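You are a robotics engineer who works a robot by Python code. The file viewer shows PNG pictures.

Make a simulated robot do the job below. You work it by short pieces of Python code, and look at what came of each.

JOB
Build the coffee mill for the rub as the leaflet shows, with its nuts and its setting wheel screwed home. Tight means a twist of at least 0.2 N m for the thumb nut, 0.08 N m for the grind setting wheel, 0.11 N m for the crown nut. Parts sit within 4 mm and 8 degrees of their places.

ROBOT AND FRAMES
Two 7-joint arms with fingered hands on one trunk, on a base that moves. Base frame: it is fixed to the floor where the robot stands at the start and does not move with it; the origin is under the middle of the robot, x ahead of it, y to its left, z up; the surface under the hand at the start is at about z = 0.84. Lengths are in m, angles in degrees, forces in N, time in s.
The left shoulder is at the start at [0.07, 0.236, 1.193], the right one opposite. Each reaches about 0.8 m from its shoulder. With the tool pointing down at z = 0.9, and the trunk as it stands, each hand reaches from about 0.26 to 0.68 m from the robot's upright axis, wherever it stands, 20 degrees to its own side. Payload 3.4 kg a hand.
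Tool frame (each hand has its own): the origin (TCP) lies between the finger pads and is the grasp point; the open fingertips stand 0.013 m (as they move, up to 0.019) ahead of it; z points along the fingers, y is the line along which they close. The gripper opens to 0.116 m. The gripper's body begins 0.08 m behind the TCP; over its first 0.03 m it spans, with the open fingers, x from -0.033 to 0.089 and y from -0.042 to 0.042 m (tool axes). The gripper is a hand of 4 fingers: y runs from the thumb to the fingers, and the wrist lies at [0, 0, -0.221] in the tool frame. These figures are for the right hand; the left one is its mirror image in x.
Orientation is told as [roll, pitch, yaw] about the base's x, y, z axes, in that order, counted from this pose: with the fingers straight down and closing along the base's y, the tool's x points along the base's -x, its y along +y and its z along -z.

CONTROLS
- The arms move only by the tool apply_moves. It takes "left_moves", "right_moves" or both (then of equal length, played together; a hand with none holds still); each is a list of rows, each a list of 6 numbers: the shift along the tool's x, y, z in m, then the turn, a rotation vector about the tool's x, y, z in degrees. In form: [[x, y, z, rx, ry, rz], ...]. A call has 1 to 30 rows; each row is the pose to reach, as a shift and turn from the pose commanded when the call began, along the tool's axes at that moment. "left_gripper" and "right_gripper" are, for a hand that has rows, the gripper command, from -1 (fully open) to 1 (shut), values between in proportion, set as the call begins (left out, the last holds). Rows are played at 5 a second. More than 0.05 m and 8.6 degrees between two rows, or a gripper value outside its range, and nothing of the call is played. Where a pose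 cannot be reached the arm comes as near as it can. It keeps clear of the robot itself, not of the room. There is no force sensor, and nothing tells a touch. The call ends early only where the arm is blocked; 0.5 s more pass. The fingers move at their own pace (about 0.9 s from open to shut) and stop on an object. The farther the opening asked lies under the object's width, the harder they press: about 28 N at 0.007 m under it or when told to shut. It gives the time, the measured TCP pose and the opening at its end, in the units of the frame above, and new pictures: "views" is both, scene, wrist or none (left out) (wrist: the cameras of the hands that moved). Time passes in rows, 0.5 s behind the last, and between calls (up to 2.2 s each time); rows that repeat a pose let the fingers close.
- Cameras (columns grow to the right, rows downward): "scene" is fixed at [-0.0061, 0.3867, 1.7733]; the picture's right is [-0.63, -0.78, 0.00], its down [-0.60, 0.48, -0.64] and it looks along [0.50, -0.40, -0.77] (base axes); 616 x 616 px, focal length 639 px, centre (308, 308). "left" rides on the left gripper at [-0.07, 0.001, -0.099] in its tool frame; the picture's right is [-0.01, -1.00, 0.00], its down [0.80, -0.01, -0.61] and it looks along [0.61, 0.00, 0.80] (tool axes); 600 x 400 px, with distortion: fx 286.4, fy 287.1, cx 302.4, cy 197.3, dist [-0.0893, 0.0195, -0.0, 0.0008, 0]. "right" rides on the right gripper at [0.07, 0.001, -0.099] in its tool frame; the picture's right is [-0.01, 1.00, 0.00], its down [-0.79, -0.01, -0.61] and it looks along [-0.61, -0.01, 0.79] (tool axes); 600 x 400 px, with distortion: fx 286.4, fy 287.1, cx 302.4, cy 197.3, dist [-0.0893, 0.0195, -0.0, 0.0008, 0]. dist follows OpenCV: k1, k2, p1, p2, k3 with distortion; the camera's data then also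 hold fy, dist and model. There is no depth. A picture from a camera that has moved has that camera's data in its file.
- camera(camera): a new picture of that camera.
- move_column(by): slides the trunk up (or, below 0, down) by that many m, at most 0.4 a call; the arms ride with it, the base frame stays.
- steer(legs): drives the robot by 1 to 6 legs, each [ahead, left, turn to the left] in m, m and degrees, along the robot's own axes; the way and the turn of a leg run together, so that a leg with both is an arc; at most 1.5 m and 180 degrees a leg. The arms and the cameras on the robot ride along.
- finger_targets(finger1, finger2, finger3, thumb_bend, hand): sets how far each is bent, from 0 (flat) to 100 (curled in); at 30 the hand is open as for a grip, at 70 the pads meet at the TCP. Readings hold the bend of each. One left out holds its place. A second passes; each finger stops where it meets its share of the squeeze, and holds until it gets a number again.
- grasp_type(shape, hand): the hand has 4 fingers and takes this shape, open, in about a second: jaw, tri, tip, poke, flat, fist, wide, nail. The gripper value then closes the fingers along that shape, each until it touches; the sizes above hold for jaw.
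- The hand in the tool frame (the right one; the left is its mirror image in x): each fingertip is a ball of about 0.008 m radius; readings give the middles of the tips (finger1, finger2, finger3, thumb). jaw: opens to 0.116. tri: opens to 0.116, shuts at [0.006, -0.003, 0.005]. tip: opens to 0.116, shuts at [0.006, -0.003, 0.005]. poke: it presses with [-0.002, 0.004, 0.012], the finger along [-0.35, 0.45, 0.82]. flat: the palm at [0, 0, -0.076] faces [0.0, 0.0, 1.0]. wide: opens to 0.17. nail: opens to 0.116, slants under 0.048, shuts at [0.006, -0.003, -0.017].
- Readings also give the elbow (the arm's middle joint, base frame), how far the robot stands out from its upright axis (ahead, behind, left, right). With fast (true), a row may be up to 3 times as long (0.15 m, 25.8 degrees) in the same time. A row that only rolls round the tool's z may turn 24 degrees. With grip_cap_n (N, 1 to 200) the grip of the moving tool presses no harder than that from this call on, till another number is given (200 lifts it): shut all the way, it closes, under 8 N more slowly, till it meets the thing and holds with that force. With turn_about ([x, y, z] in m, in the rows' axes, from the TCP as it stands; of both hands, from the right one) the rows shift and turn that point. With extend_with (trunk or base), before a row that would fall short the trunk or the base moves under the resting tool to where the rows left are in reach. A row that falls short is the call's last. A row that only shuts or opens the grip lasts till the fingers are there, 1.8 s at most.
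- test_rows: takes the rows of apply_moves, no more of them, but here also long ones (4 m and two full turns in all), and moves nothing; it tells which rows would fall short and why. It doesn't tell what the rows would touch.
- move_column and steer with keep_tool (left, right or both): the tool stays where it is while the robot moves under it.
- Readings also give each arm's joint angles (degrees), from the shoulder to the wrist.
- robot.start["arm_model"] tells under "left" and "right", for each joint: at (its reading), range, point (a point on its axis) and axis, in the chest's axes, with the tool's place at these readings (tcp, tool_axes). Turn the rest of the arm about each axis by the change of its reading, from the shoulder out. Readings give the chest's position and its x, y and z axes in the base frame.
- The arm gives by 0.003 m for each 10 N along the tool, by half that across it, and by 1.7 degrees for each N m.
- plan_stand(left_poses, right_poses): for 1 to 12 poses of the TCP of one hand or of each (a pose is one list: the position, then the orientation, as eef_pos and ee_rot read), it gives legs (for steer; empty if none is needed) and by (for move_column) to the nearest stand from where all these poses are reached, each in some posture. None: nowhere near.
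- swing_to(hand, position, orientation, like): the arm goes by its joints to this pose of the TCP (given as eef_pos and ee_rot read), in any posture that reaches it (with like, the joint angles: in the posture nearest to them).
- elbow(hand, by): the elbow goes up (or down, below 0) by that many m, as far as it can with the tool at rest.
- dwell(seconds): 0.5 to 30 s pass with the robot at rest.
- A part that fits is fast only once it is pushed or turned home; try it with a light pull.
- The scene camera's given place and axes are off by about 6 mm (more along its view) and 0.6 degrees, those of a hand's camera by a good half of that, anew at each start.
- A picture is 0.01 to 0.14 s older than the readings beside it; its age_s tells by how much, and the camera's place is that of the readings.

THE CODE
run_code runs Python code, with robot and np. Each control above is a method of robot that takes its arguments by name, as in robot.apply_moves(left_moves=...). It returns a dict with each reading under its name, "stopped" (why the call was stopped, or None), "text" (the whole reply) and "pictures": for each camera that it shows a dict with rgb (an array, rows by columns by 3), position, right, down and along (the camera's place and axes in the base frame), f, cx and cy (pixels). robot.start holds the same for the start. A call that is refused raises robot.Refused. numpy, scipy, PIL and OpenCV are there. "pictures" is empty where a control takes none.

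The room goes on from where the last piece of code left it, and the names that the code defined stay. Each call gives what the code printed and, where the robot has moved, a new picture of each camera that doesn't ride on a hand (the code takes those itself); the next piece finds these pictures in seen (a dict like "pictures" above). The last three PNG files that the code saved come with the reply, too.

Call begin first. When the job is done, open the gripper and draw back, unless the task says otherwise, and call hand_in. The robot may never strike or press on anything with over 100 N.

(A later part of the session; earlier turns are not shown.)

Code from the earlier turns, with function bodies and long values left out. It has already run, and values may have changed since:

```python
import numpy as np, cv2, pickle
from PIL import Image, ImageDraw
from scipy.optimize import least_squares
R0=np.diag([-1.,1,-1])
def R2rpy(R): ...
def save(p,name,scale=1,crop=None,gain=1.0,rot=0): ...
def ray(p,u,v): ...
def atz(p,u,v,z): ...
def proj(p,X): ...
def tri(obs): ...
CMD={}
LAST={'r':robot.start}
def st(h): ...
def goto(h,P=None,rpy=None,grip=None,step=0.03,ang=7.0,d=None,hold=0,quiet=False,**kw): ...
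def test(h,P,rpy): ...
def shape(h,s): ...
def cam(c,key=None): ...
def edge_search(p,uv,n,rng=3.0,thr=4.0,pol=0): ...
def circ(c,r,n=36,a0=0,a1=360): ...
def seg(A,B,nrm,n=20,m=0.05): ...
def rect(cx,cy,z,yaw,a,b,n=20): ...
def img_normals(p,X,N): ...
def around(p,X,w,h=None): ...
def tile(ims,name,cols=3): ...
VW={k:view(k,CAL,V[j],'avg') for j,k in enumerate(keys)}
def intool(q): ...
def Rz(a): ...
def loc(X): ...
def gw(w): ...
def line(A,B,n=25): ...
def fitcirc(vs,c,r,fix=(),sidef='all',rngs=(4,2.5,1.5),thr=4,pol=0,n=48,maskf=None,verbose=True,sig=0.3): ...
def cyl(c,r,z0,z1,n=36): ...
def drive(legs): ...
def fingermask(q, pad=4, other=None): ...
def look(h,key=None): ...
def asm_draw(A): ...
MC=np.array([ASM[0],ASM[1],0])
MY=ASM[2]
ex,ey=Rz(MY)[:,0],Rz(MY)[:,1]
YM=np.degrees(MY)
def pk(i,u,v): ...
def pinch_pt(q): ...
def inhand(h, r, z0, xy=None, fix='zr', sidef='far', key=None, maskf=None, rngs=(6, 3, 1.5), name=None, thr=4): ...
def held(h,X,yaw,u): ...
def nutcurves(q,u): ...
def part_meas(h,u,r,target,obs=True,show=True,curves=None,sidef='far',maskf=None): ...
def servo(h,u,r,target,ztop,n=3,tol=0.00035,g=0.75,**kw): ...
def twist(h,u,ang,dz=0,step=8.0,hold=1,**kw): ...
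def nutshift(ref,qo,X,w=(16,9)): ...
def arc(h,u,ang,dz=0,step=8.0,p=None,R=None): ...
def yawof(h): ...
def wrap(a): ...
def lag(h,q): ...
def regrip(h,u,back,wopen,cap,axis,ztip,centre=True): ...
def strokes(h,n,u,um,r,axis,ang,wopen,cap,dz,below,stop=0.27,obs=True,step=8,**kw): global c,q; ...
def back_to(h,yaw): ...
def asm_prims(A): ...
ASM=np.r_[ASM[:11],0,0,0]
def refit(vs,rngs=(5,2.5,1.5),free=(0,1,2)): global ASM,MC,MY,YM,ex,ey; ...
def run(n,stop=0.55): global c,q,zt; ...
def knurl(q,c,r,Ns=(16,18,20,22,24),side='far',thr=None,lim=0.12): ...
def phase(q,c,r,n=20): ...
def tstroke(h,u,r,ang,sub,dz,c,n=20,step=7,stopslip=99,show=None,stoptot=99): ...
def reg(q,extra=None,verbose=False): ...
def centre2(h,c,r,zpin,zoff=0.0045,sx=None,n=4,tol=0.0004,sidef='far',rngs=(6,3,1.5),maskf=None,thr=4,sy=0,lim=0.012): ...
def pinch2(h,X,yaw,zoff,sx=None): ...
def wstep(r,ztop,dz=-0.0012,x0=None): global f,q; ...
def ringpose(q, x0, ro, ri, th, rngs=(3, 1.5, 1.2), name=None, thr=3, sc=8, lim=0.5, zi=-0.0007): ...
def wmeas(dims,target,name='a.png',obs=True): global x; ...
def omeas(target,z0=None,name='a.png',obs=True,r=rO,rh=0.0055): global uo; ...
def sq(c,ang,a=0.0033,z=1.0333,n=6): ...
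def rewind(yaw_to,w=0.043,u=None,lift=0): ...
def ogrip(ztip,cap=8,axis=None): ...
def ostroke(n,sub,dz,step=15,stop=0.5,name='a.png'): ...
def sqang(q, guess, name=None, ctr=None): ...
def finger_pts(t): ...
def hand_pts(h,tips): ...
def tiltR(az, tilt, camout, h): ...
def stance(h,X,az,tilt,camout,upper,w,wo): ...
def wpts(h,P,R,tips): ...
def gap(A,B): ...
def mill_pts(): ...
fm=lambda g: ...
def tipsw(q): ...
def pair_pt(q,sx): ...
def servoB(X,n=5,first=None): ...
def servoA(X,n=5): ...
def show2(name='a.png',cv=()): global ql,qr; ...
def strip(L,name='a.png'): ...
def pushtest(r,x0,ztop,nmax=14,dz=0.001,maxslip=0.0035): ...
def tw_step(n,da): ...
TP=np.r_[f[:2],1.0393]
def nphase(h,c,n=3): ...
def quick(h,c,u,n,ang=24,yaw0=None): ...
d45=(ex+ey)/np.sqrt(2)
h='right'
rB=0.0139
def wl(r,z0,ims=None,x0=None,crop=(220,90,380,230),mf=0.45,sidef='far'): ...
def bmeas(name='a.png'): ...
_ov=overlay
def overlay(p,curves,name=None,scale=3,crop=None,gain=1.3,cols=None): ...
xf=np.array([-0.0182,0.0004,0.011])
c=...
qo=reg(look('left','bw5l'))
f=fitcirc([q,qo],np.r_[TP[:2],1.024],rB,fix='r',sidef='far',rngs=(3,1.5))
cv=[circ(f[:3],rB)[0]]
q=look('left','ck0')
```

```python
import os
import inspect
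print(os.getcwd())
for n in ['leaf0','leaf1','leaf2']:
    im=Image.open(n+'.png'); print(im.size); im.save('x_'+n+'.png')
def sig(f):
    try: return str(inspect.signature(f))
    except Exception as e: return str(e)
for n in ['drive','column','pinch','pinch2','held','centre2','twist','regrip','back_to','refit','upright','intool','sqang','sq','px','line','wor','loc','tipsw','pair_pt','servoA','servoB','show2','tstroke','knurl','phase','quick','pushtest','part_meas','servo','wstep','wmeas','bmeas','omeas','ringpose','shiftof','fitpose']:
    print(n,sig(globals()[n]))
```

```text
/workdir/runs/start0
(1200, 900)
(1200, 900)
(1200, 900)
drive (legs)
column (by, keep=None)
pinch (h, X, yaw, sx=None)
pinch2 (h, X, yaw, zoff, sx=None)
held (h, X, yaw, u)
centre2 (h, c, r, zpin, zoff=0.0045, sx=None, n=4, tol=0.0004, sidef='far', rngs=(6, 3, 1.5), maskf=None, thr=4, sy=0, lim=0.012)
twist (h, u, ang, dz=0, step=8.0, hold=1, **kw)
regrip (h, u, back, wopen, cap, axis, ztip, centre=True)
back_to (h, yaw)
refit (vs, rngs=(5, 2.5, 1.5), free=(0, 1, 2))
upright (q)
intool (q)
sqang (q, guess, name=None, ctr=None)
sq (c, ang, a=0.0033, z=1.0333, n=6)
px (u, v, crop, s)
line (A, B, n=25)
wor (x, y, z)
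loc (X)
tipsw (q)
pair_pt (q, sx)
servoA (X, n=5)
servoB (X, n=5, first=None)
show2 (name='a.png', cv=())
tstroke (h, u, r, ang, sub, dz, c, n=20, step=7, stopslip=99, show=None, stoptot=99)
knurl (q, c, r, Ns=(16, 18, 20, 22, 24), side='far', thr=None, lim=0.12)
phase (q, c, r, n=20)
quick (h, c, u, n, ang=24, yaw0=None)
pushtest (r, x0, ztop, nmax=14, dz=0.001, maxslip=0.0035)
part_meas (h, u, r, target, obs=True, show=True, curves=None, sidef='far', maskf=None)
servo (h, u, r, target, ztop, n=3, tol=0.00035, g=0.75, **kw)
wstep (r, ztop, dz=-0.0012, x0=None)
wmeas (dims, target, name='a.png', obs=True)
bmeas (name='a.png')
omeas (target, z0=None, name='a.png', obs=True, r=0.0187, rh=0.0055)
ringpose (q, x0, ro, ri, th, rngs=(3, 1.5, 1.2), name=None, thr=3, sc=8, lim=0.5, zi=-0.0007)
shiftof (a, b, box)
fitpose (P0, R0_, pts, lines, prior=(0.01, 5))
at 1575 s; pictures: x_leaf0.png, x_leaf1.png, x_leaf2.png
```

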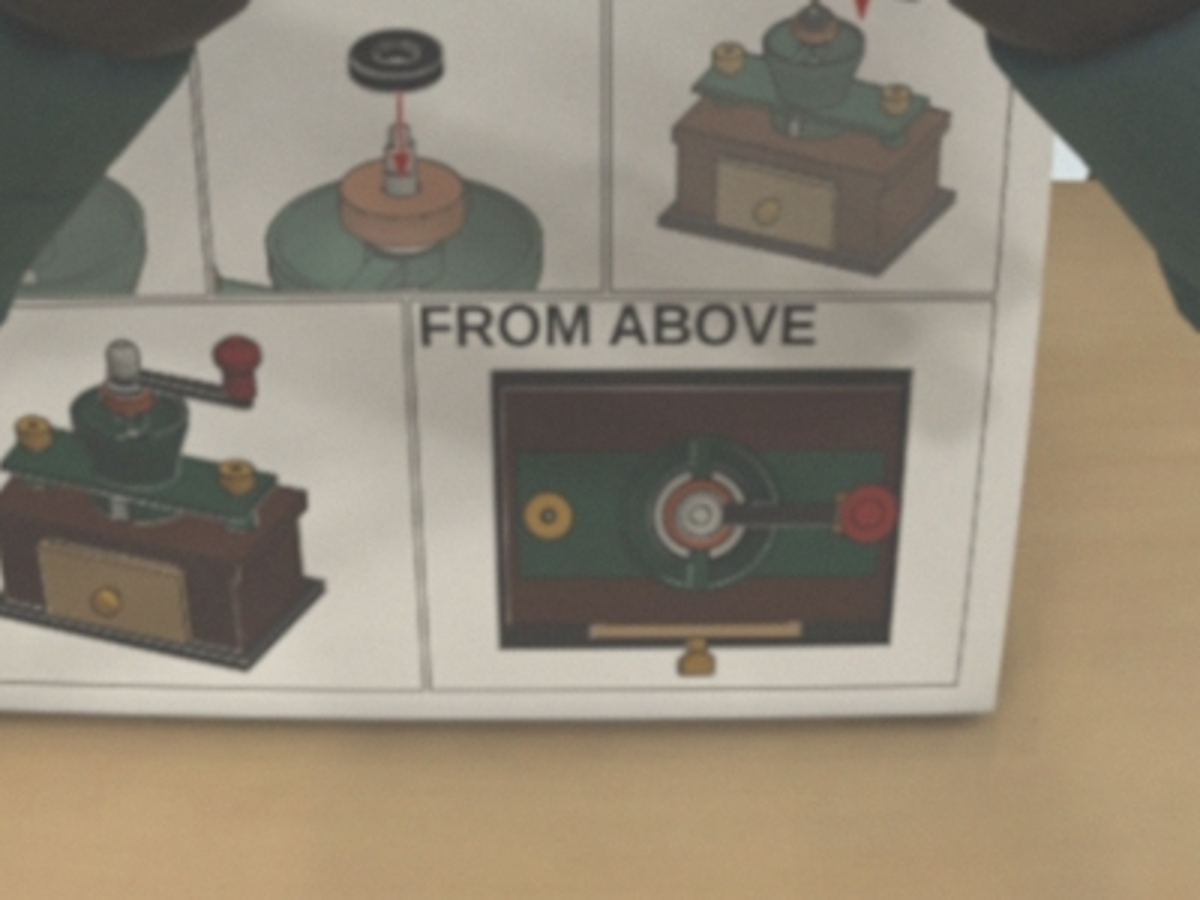

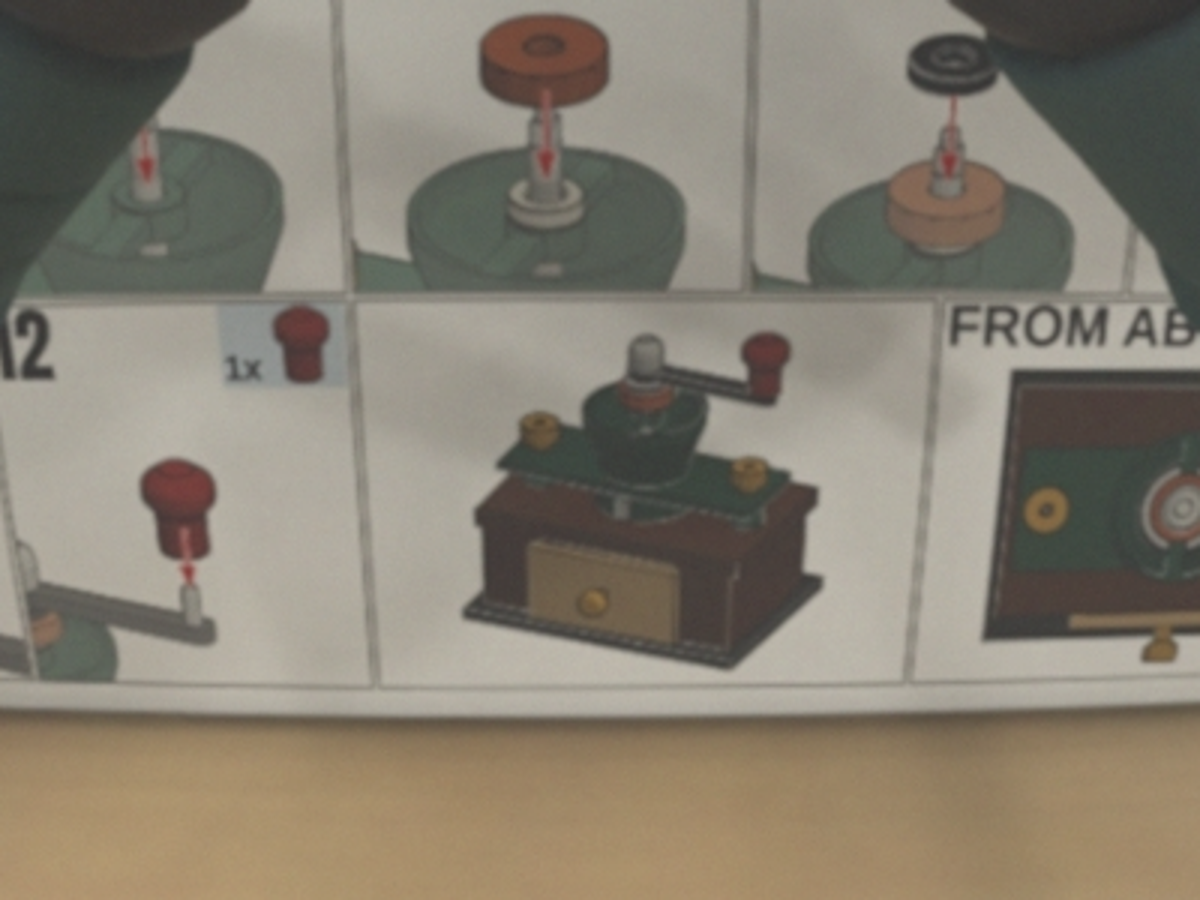

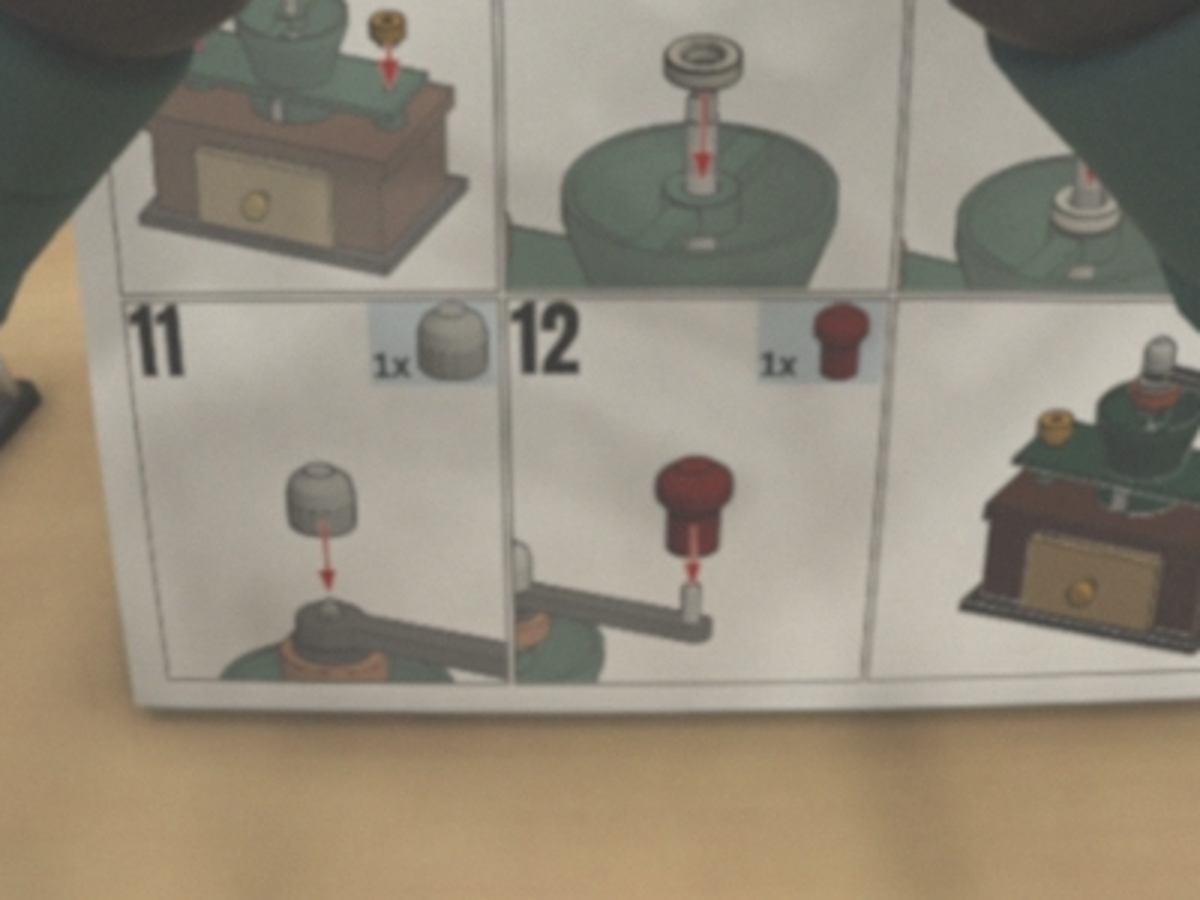

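```python
s=cam('scene'); save(s,'s.png',2,gain=1.3)
q=look('left','ck0b'); save(q,'l.png',2.5,gain=1.3)
st('left'); st('right'); print(LAST['r']['text'][:2500])
print(MC,YM,MY,ex,ey,d45,ASM,TP)
```

```text
left t 1574.6 pos [0.5797 0.1476 1.0518] rot [-0.4, -0.1, 165.2] dp_mm [-0.3 -2.4  1.8] drot [ 0.4 -0.   0.2] w 0.0301 q [92.5, 23.8, -82.1, 64.6, -92.2, 99.1, 116.0]
right t 1574.6 pos [ 0.3756 -0.1263  1.0804] rot [0.2, -0.1, -159.8] dp_mm [-4.4 -6.3  0.4] drot [-0.2  0.   0.2] w 0.1689 q [96.2, 44.9, -79.1, 120.8, -78.4, 100.9, -32.8]
t: 1574.6
left_eef_pos: [0.5797, 0.1476, 1.0518]
left_ee_rot: [-0.4, -0.1, 165.2]
left_grip_width: 0.0301
left_shape: nail
left_bend: [63.0, 63.0, 63.0, 48.0]
left_fingertips: [[-0.0185, 0.0229, -0.0169], [0.0196, 0.0231, -0.0183], [0.0191, -0.0236, -0.0167], [-0.018, -0.0233, -0.0168]]
left_joint angles: [92.5, 23.8, -82.1, 64.6, -92.2, 99.1, 116.0]
left_elbow: [0.3295, 0.3223, 1.2265]
right_eef_pos: [0.3756, -0.1263, 1.0804]
right_ee_rot: [0.2, -0.1, -159.8]
right_grip_width: 0.1689
right_shape: wide
right_bend: [0.0, 0.0, 0.0, 0.0]
right_fingertips: [[0.0194, 0.0934, -0.0114], [-0.0192, 0.093, -0.013], [-0.0182, -0.094, -0.0137], [0.0195, -0.0953, -0.0139]]
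right_joint angles: [96.2, 44.9, -79.1, 120.8, -78.4, 100.9, -32.8]
right_elbow: [0.2784, -0.4098, 1.2406]
left joints allow a turn about the tool's z of: [280.0, -50.0]
trunk travel left (down, up): [-0.72, 0.22]
robot x, y, heading: [-0.0033, -0.0024, 0.1]
stands out: [0.631, 0.263, 0.39, 0.475]
chest position: [0.0024, -0.0011, 1.2128]
chest axes: [[1.0, 0.0, -0.0032], [0.0, 1.0, 0.0002], [0.0032, -0.0002, 1.0]]
[0.4253 0.1543 0.    ] 12.53618494599317 0.21879770294652834 [0.9762 0.2171 0.    ] [-0.2171  0.9762  0.    ] [0.5368 0.8437 0.    ] [ 0.4253  0.1543  0.2188 -0.0002  0.9556  0.0338  0.0935  1.0017  0.0418  0.0387  0.951   0.0012 -0.0006  0.0005] [0.4259 0.1539 1.0393]
at 1575 s; pictures: s.png, l.png
```

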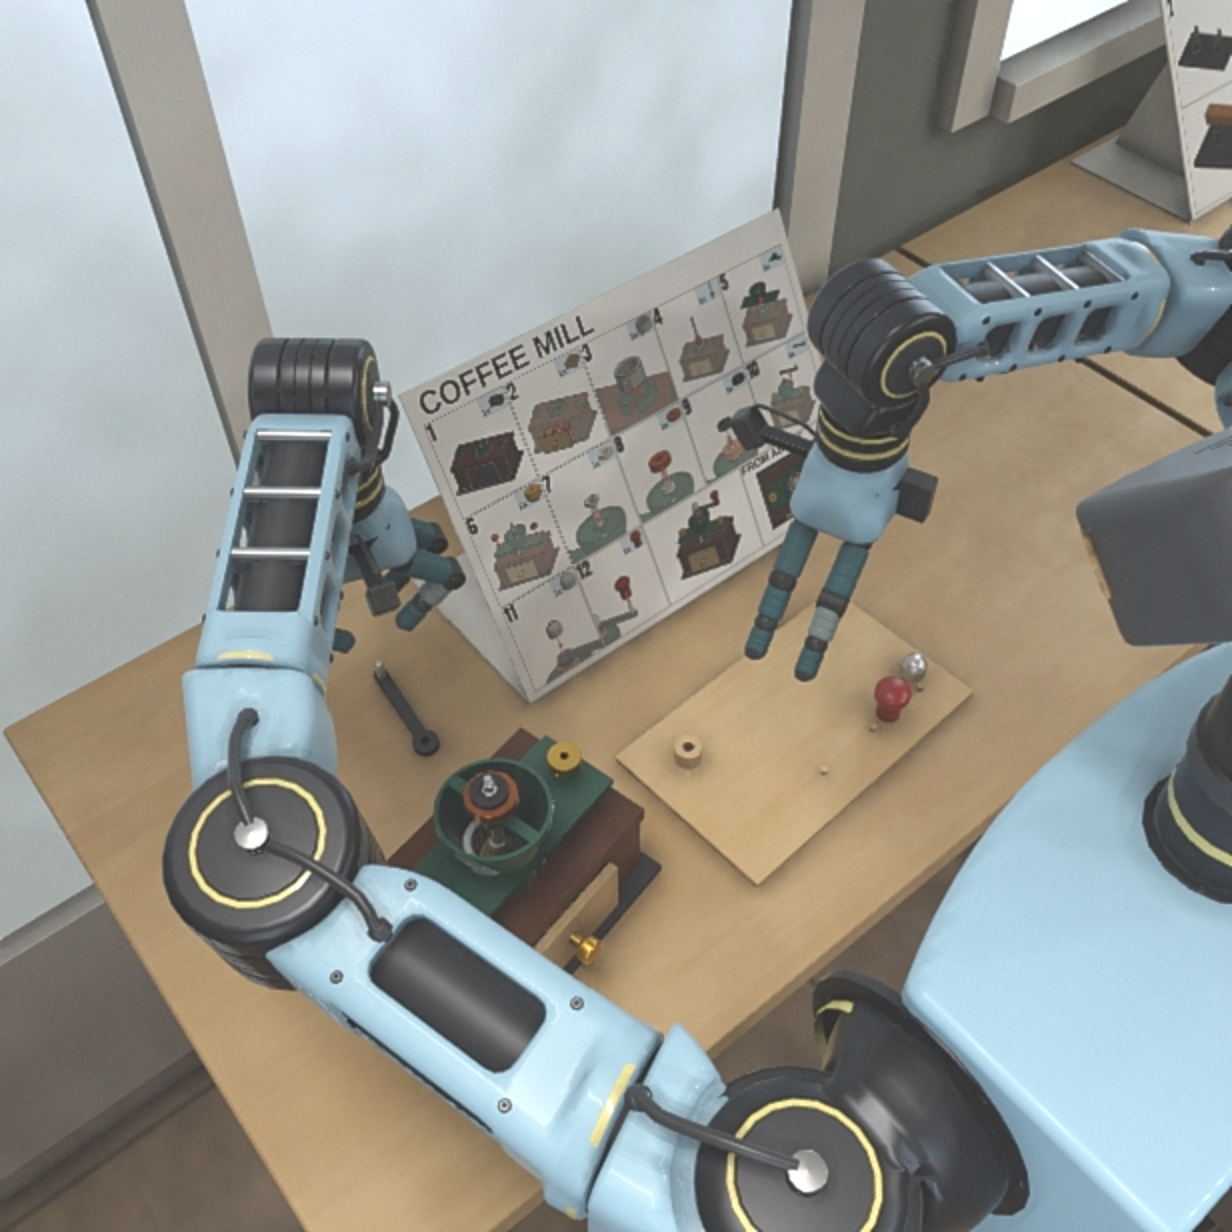

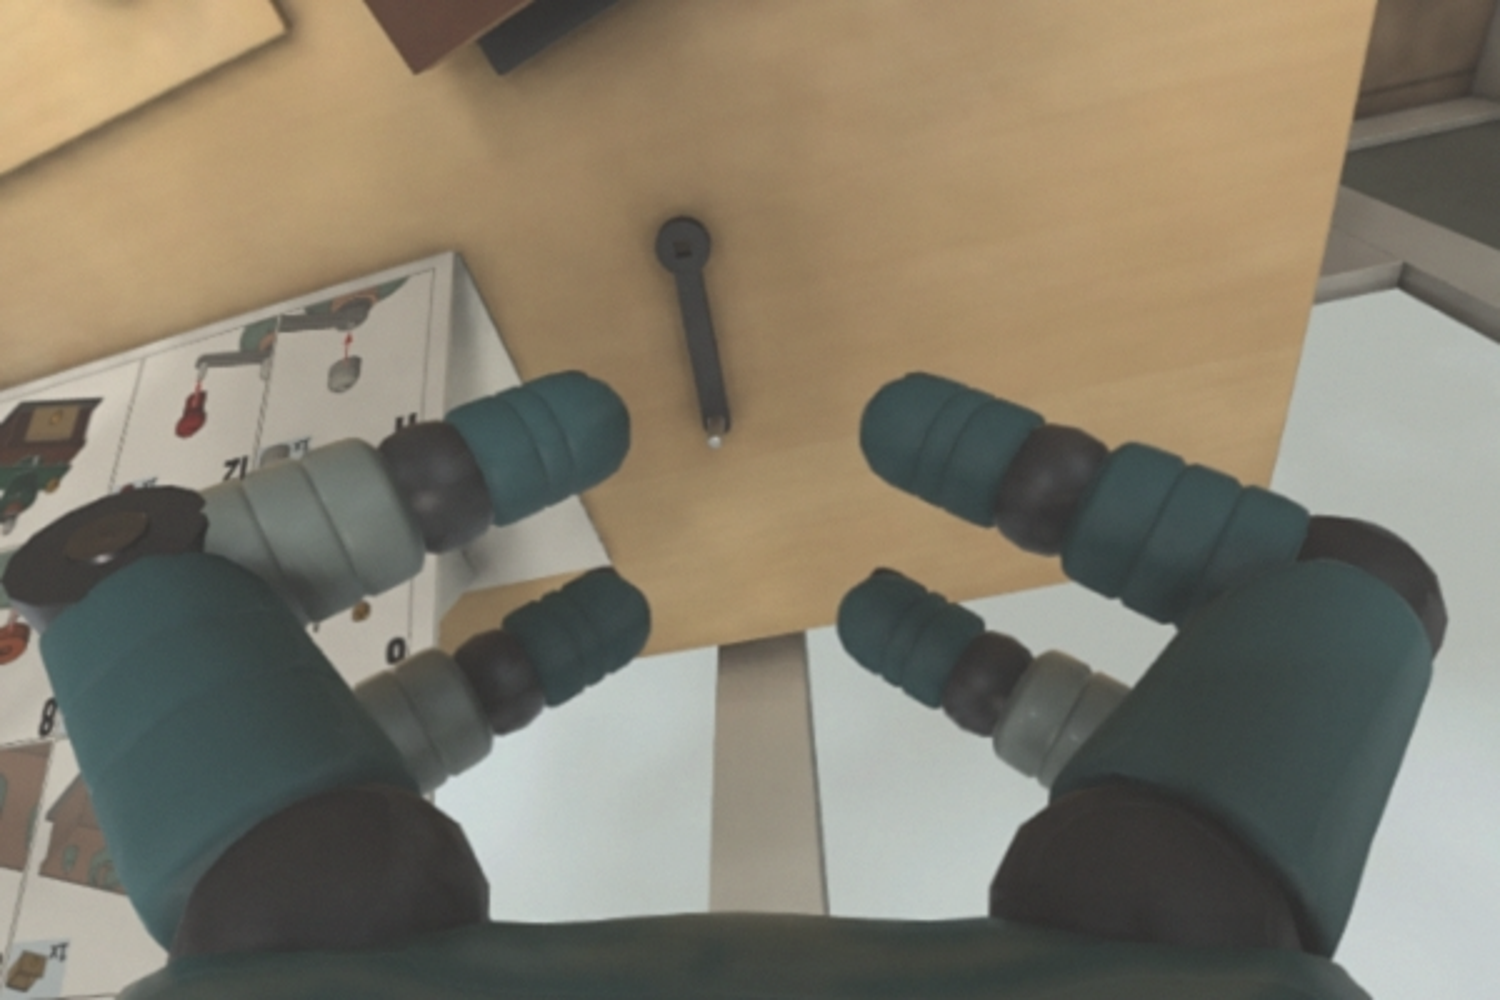

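```python
q=VW['ck0b']
for nm,uv,z in (('leaf corner',(455/2.5,252/2.5),0.842),('base far',(612/2.5,566/2.5),0.842),('hub',(683/2.5,244/2.5),0.847),('pin top',(714/2.5,441/2.5),0.865)):
    print(nm,atz(q,*uv,z))
for nm,uv,z in (('leaf corner',(531/2,702/2),0.842),('base far',(440/2,612/2),0.842),('hub',(425/2,740/2),0.847)):
    print(nm,atz(s,*uv,z))
print('pin top',tri([(q,714/2.5,441/2.5),(s,379.5/2,664/2)]))
print('leaf corner',tri([(q,455/2.5,252/2.5),(s,531/2,702/2)]))
# leaflet left edge in scene: (531,702)->(400,395)
for y in (0.02,0.03,0.04):
    o,r=ray(s,400/2,395/2); print(y,o+r*(y-o[1])/r[1])
save(q,'a.png',8,crop=(230,70,330,190),gain=1.8)
u=intool(q)
for uv in ((5/2.5,580/2.5),(100/2.5,545/2.5),(1445/2.5,610/2.5)):
    o,r=ray(u,*uv); print(o+r*(-0.019-o[0])/r[0])
```

```text
leaf corner [0.5811 0.0158 0.842 ]
base far [0.7747 0.0154 0.842 ]
hub [0.6027 0.1144 0.847 ]
pin top [0.691  0.1033 0.865 ]
leaf corner [0.5666 0.0204 0.842 ]
base far [0.7059 0.0246 0.842 ]
hub [0.589  0.1186 0.847 ]
pin top (array([0.7678, 0.0738, 0.7393]), [[-1.6, -0.7], [-1.4, -0.1]])
leaf corner (array([0.5867, 0.0051, 0.8121]), [[2.4, -1.7], [1.0, -1.6]])
0.02 [0.7225 0.02   1.0956]
0.03 [0.7026 0.03   1.114 ]
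0.04 [0.6828 0.04   1.1325]
[-0.019   0.0793 -0.0475]
[-0.019   0.0724 -0.0417]
[-0.019  -0.0735 -0.0508]
at 1575 s; pictures: a.png
```

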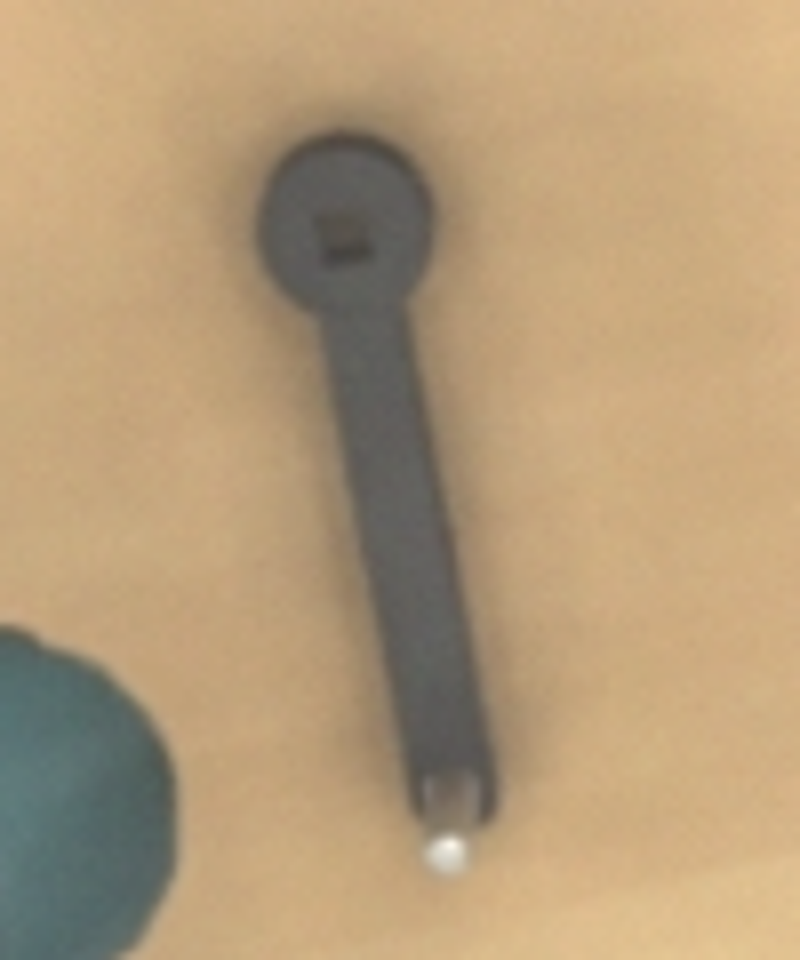

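```python
h='left'
goto('left',[0.545,0.135,1.08],[0,0,174],grip=gw(0.022))
drive([[0.085,0,0]])
st('left'); st('right'); print(LAST['r']['robot x, y, heading'])
test('left',[0.643,0.110,0.826],[0,0,174])
```

```text
left t 1575.5 pos [0.5459 0.1333 1.0816] rot [-0.5, 0.4, 174.0] dp_mm [ 0.9 -1.7  1.6] drot [ 0.5 -0.5  0. ] w 0.023 q [94.6, 27.2, -80.1, 75.7, -89.7, 102.7, 132.9]
None [-0.0033 -0.0024  0.1   ] [0.0859, -0.0017, -0.1]
left t 1577.4 pos [0.6298 0.1325 1.0827] rot [-0.5, 0.3, 174.0] dp_mm [ 0.9 -1.7  1.6] drot [ 0.5 -0.5  0. ] w 0.0221 q [94.6, 27.2, -80.0, 75.7, -89.6, 102.7, 132.9]
right t 1577.4 pos [ 0.4616 -0.1252  1.0821] rot [0.2, -0.1, -159.8] dp_mm [-4.2 -6.3  0.4] drot [-0.2  0.   0.2] w 0.1689 q [96.2, 44.9, -79.1, 120.8, -78.4, 100.9, -32.8]
left t 1577.4 pos [0.6298 0.1325 1.0827] rot [-0.5, 0.3, 174.0] dp_mm [ 0.9 -1.7  1.6] drot [ 0.5 -0.5  0. ] w 0.0221 q [94.6, 27.2, -80.0, 75.7, -89.6, 102.7, 132.9]
right t 1577.4 pos [ 0.4616 -0.1252  1.0821] rot [0.2, -0.1, -159.8] dp_mm [-4.2 -6.3  0.4] drot [-0.2  0.   0.2] w 0.1689 q [96.2, 44.9, -79.1, 120.8, -78.4, 100.9, -32.8]
[0.0859, -0.0017, -0.1]
every row is in reach
left fingertips at the last pose, as now bent (base frame): [[0.626, 0.094, 0.845], [0.663, 0.09, 0.845], [0.667, 0.128, 0.845], [0.63, 0.132, 0.844]]
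at 1577 s; pictures: scene
```

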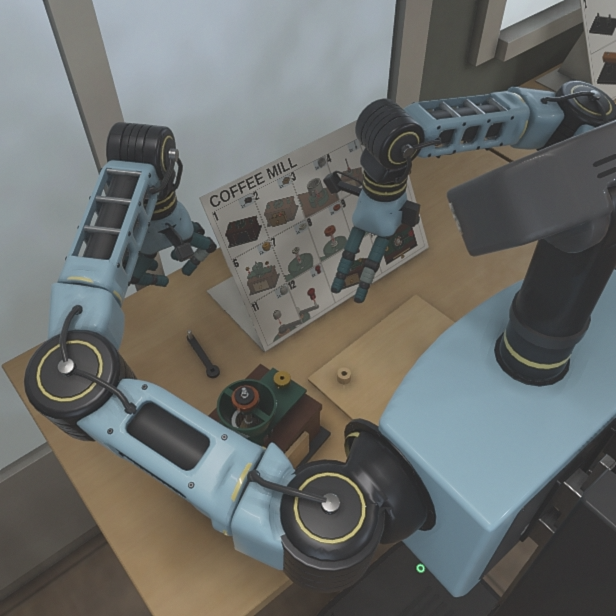

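```python
goto('left',[0.640,0.114,0.93],[0,0,174],hold=1)
q1=look('left','ck1'); print(LAST['r']['left_elbow'])
goto('left',[0.640,0.113,0.88],[0,0,174],hold=1)
q2=look('left','ck2'); print(LAST['r']['left_elbow'])
save(q1,'a.png',2.5,gain=1.4); save(q2,'b.png',2.5,gain=1.4)
```

```text
left t 1579.0 pos [0.6426 0.1131 0.93  ] rot [-0.5, 0.0, 174.1] dp_mm [ 2.6 -0.9  0. ] drot [ 0.5 -0.1  0.1] w 0.0221 q [81.0, 23.3, -86.7, 71.2, -98.2, 87.3, 131.9]
[0.4131, 0.3183, 1.174]
left t 1579.8 pos [0.6427 0.1125 0.881 ] rot [-0.5, 0.1, 174.1] dp_mm [ 2.7 -0.5  1. ] drot [ 0.5 -0.2  0.1] w 0.0221 q [76.5, 21.5, -88.7, 67.4, -100.8, 82.0, 130.7]
[0.416, 0.3127, 1.1516]
at 1580 s; pictures: scene, a.png, b.png
```

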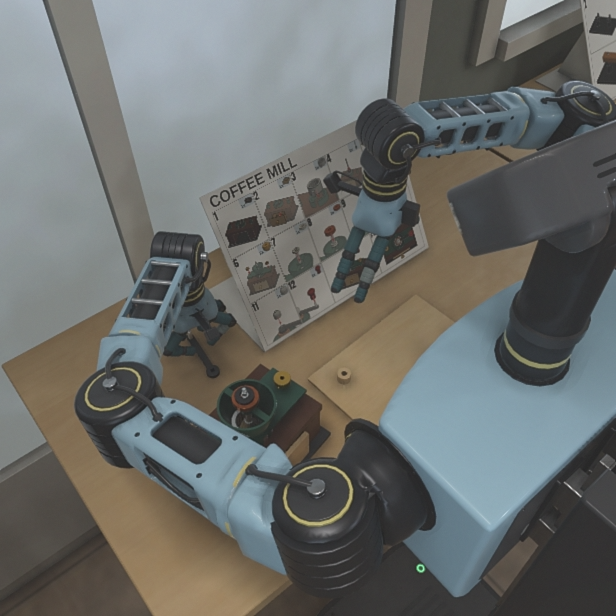

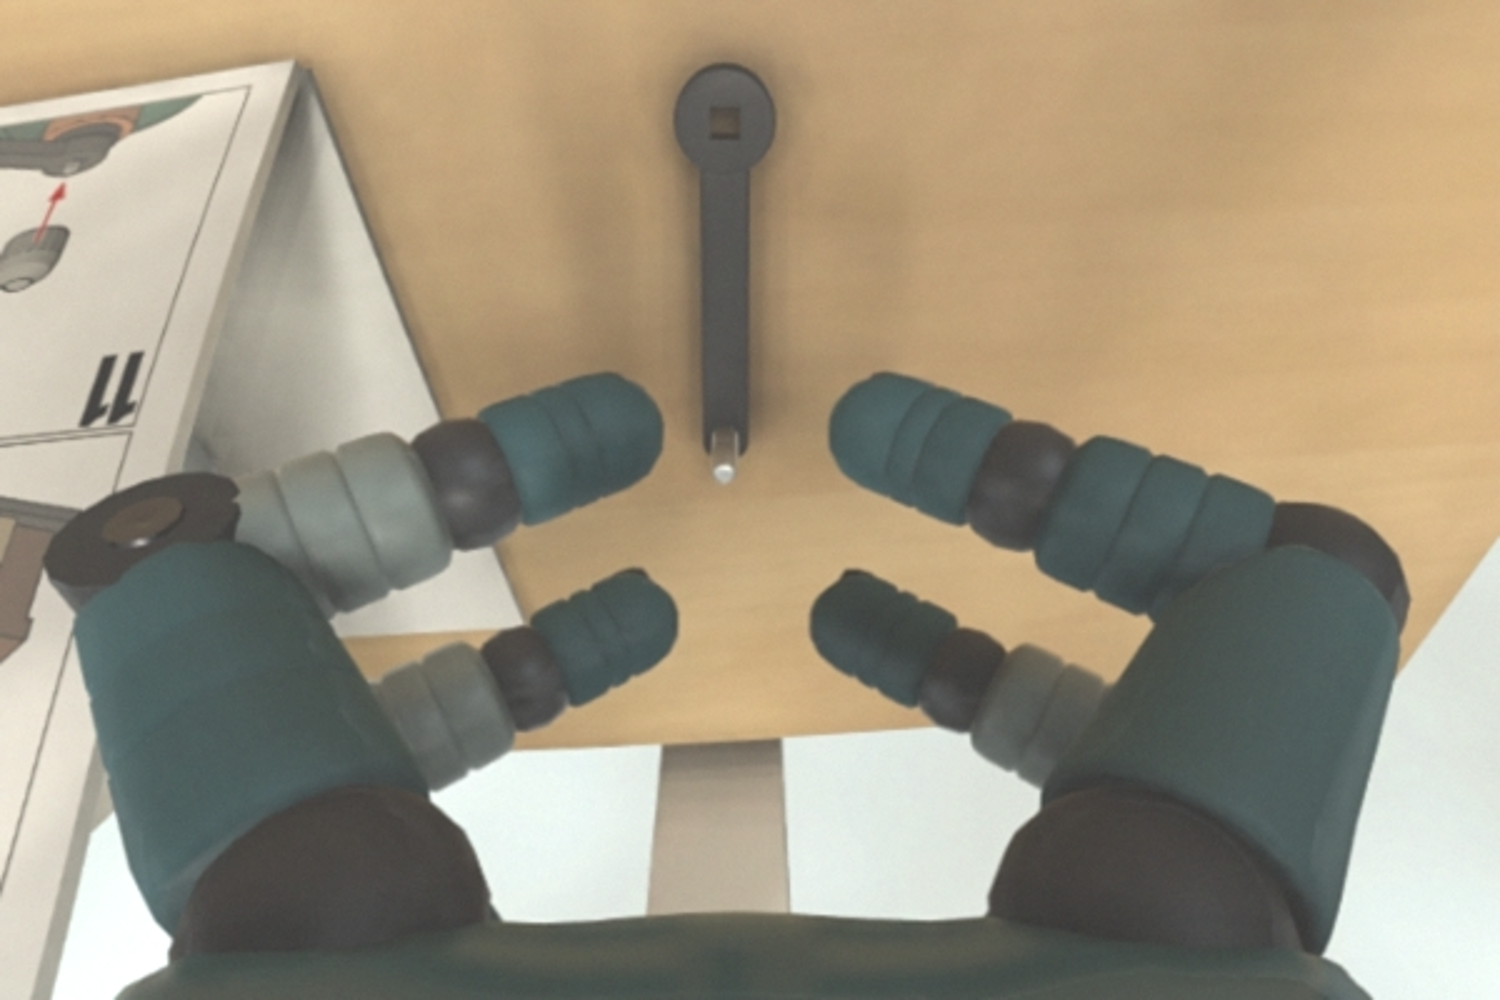

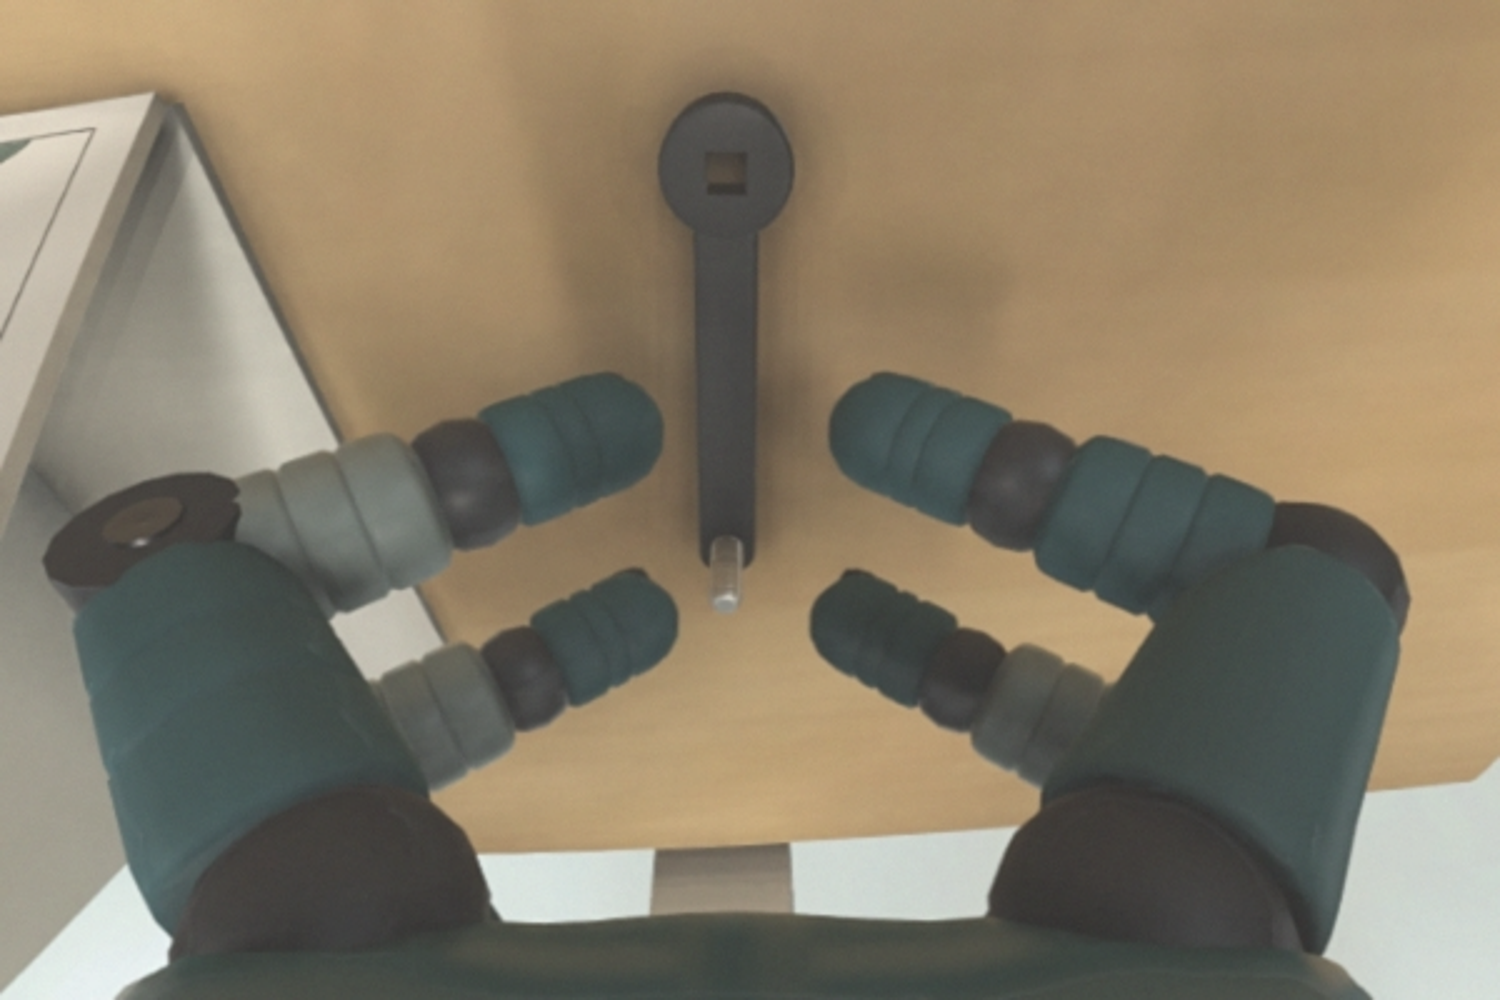

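```python
ims=[]
for v,c in ((q1,(290,48)),(q2,(290,68))):
    ims.append(overlay(v,[],None,12,crop=(c[0]-36,c[1]-36,c[0]+36,c[1]+44),gain=2.2))
tile(ims,'a.png',2)
ims=[]
for v,c in ((q1,(290,182)),(q2,(290,228))):
    ims.append(overlay(v,[],None,12,crop=(c[0]-30,c[1]-30,c[0]+30,c[1]+30),gain=2.0))
tile(ims,'b.png',2)
print(tri([(q1,725/2.5,123/2.5),(q2,726/2.5,173/2.5),(VW['ck0b'],230+343/8,70+238/8)]))
print(atz(q2,726/2.5,173/2.5,0.848))
```

```text
(array([0.6044, 0.1133, 0.8475]), [[0.4, -0.2], [-0.2, 0.9], [-0.1, -0.2]])
[0.6039 0.1135 0.848 ]
at 1580 s; pictures: a.png, b.png
```

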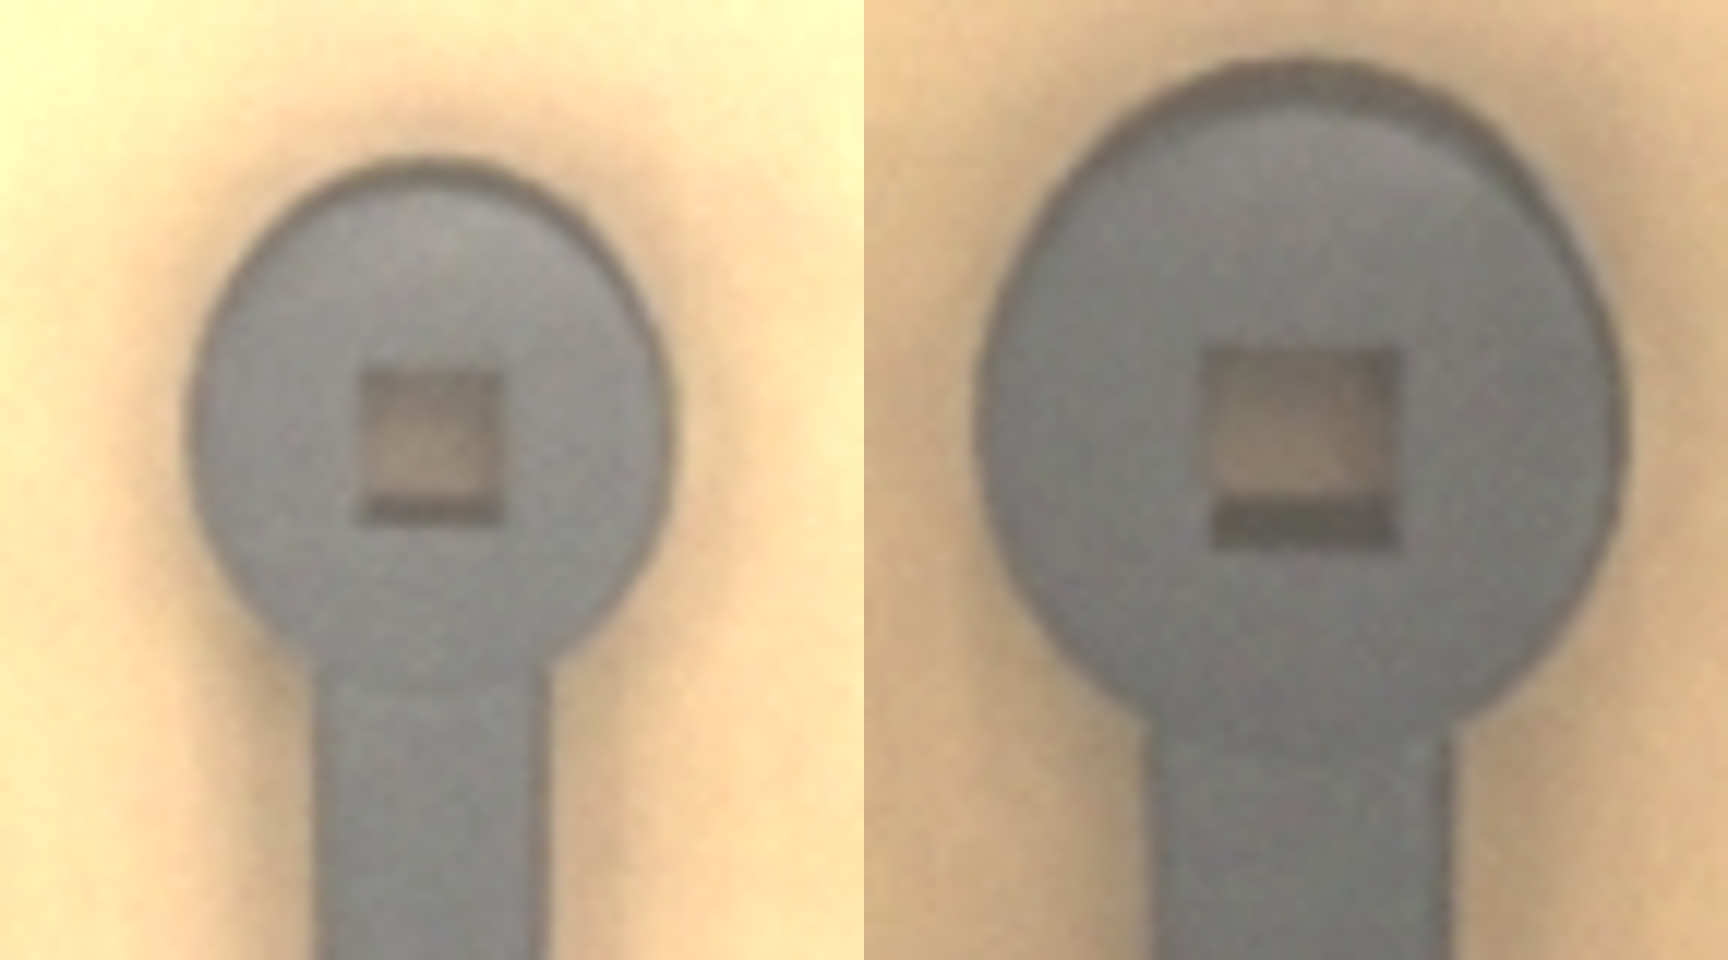

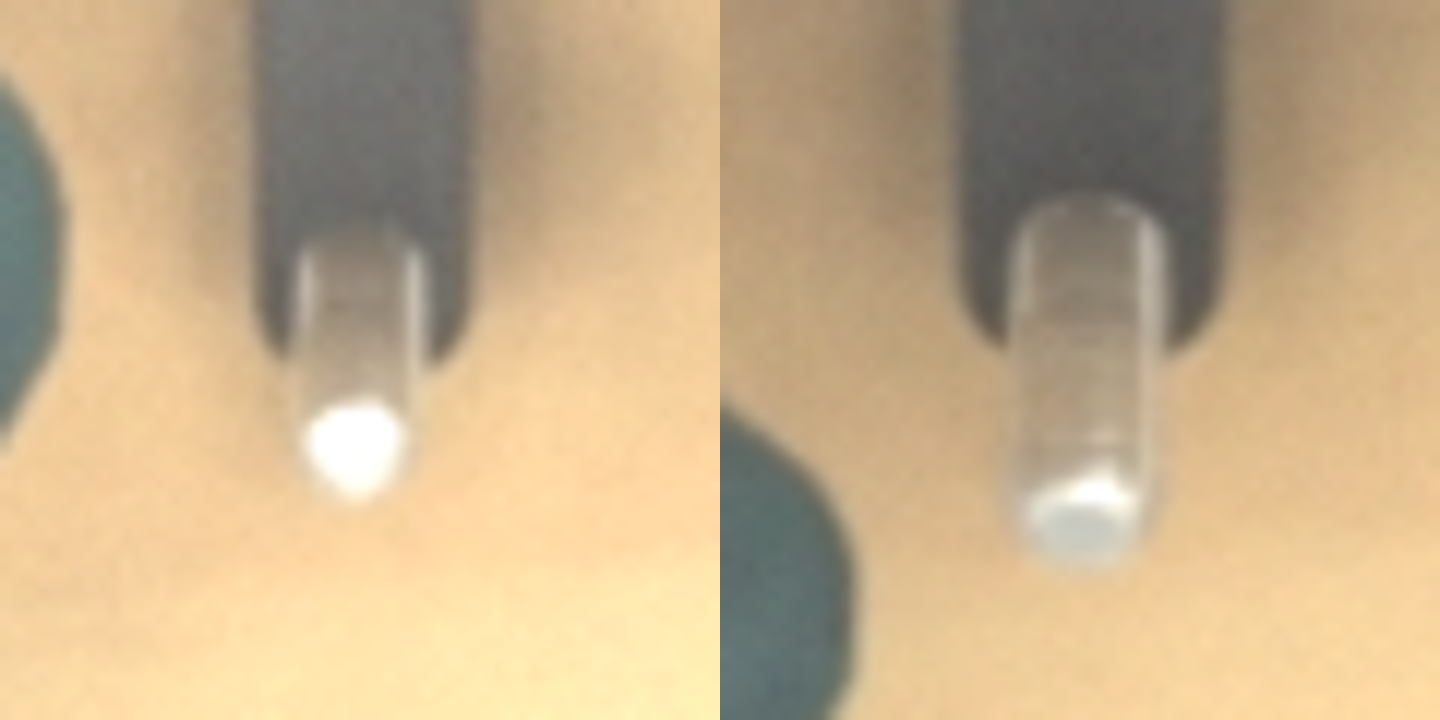

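```python
def P_(u,v,x0,y0,s,ox=0): return ((u-ox+0.5)/s-0.5+x0,(v+0.5)/s-0.5+y0)
H=[atz(q2,*P_(u,v,254,32,12,864),0.848) for u,v in ((1202,347),(1404,347),(1398,550),(1210,550))]
print(np.array(H),[np.linalg.norm(H[i]-H[(i+1)%4]) for i in range(4)],np.mean(H,0))
# thickness from near wall: top (1303,103), bottom (1303,58)
a=atz(q2,*P_(1303,103,254,32,12,864),0.848); o,r=ray(q2,*P_(1303,58,254,32,12,864)); t=((a-o)[:2]@r[:2])/(r[:2]@r[:2]); print('hub near edge',a,'bottom',o+t*r)
a=atz(q2,*P_(1303,550,254,32,12,864),0.848); o,r=ray(q2,*P_(1303,496,254,32,12,864)); t=((a-o)[:2]@r[:2])/(r[:2]@r[:2]); print('hole far edge',a,'bottom',o+t*r)
L=[atz(q2,*P_(u,v,254,32,12,864),0.848) for u,v in ((976,420),(1631,420),(1147,800),(1454,800))]; print('hub d',np.linalg.norm(L[0]-L[1]),'arm w',np.linalg.norm(L[2]-L[3]))
L=[atz(q2,*P_(u,v,260,198,12,720),0.847) for u,v in ((955,200),(1227,200),(1010,260),(1167,260),(1090,193))]; print('arm w',np.linalg.norm(L[0]-L[1]),'pin d',np.linalg.norm(L[2]-L[3]),L[4],(L[0]+L[1])/2)
print('pin top',tri([(q1,*P_(356,462,260,152,12)),(q2,*P_(1083,532,260,198,12,720))]))
```

```text
[[0.5999 0.1102 0.848 ]
 [0.6007 0.1174 0.848 ]
 [0.6077 0.1165 0.848 ]
 [0.607  0.1096 0.848 ]] [np.float64(0.007199538830980776), np.float64(0.0071048470066221595), np.float64(0.006910781372662883), np.float64(0.007099107495670681)] [0.6038 0.1134 0.848 ]
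hub near edge [0.5923 0.1147 0.848 ] bottom [0.5923 0.1145 0.8379]
hole far edge [0.6074 0.113  0.848 ] bottom [0.6073 0.1128 0.8403]
hub d 0.023614800627102223 arm w 0.011747115396051068
arm w 0.013814538692031532 pin d 0.008089130175436983 [0.6869 0.1038 0.847 ] [0.6874 0.1038 0.847 ]
pin top (array([0.691 , 0.1031, 0.8665]), [[0.3, -0.0], [-0.4, 0.0]])
at 1580 s; pictures: none, as the robot has not moved
```

```python
HUB=np.array([0.6038,0.1134,0.848]); CA=np.radians(-6.7)
def crank_prims(th=0.008):
    # object frame: origin hub top centre, x toward the pin
    A,N=circ([0,0,0],0.0118,48,40,320)
    Hs,Hn=rect(0,0,0,0,0.00355,0.00355,n=6)
    e1=seg([0.016,0.0059,-0.0005],[0.082,0.0069,-0.0005],[0,1,0],30); e2=seg([0.016,-0.0059,-0.0005],[0.082,-0.0069,-0.0005],[0,-1,0],30)
    return [(A,N),(Hs,Hn),e1,e2]
def crank_draw(P,R): return [X@R.T+P for X,N in crank_prims()]+[cyl([0.0878,0,0],0.004,-0.0005,0.0185,20)@R.T+P]
def crank_flat(q,P,a,rngs=(5,2.5,1.5),verbose=True):
    x=np.r_[P[:2],a]; fmk=fingermask(q)
    for rng in rngs:
        D=[]
        for j,(X,N) in enumerate(crank_prims()):
            R=Rz(x[2]); Xw=X@R.T+np.r_[x[:2],P[2]]; Nw=N@R.T
            m=np.ones(len(X),bool)
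            if j==0: m=((q['position']-Xw)*Nw).sum(1)<0.012
            uv,nn=img_normals(q,Xw[m],Nw[m]); e,ok,b=edge_search(q,uv,nn,rng,3)
            ui=np.clip(np.round(uv).astype(int),0,[599,399]); ok&=~fmk[ui[:,1],ui[:,0]]
            if ok.sum()>1: D.append((X[m][ok],e[ok],nn[ok]))
        res=lambda x:np.concatenate([((proj(q,X@Rz(x[2]).T+np.r_[x[:2],P[2]])-e)*nn).sum(1) for X,e,nn in D])
        s_=least_squares(res,x,loss='cauchy',f_scale=0.3,x_scale=[1e-3,1e-3,1e-2]); x=s_.x
    if verbose: print('  crank',x[:2],round(np.degrees(x[2]),2),'n',len(s_.fun),'med',np.round(np.median(np.abs(s_.fun)),2))
    return np.r_[x[:2],P[2]],x[2]
HUB,CA=crank_flat(q2,HUB,CA)
tgt=lambda: HUB[:2]+0.039*np.array([np.cos(CA),np.sin(CA)])
tp,tR=q2['T']; print(tp,R2rpy(tR))
goto('left',d=np.r_[tgt()-tp[:2],0.843-tp[2]],rpy=[0.5,0,180+np.degrees(CA)],hold=1,step=0.015)
for i in range(3):
    q=look('left','ck3'); HUB,CA=crank_flat(q,HUB,CA); tp,tR=q['T']; tw=tipsw(q); mid=tw.mean(0)
    e=tgt()-mid[:2]; print('err',np.round(e*1000,1),'rpy',np.round(R2rpy(tR),2),'tips z',tw[:,2])
    if np.abs(e).max()<0.0006 or i==2: break
    goto('left',d=np.r_[0.75*e,0],hold=1,quiet=True)
st('left'); overlay(q,crank_draw(HUB,Rz(CA))+[tw],'a.png',4,crop=(150,40,450,330),gain=1.5)
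```

```text
crank [0.6038 0.1134] -6.57 n 113 med 0.17
[0.6434 0.1127 0.8809] [ -0.5251   0.0843 174.108 ]
left t 1580.9 pos [0.6404 0.1093 0.8424] rot [-0.2, 0.4, 173.5] dp_mm [1.3 0.1 0.3] drot [ 0.6 -0.5  0.1] w 0.0221 q [73.1, 19.8, -90.0, 64.3, -102.6, 77.6, 129.4]
  crank [0.6033 0.1131] -6.73 n 89 med 0.17
err [ 0.2 -0.7] rpy [ -0.2    0.44 173.53] tips z [0.8599 0.8604 0.8608 0.8596]
  crank [0.6038 0.1139] -6.7 n 94 med 0.19
err [-0.1  0.1] rpy [ -0.17   0.43 173.56] tips z [0.8603 0.8608 0.8612 0.8599]
left t 1581.7 pos [0.6422 0.109  0.8428] rot [-0.2, 0.4, 173.5] dp_mm [3.  0.3 0.7] drot [ 0.6 -0.5  0.1] w 0.0221 q [73.1, 19.6, -90.0, 64.0, -102.6, 77.7, 129.4]
at 1582 s; pictures: scene, a.png
```

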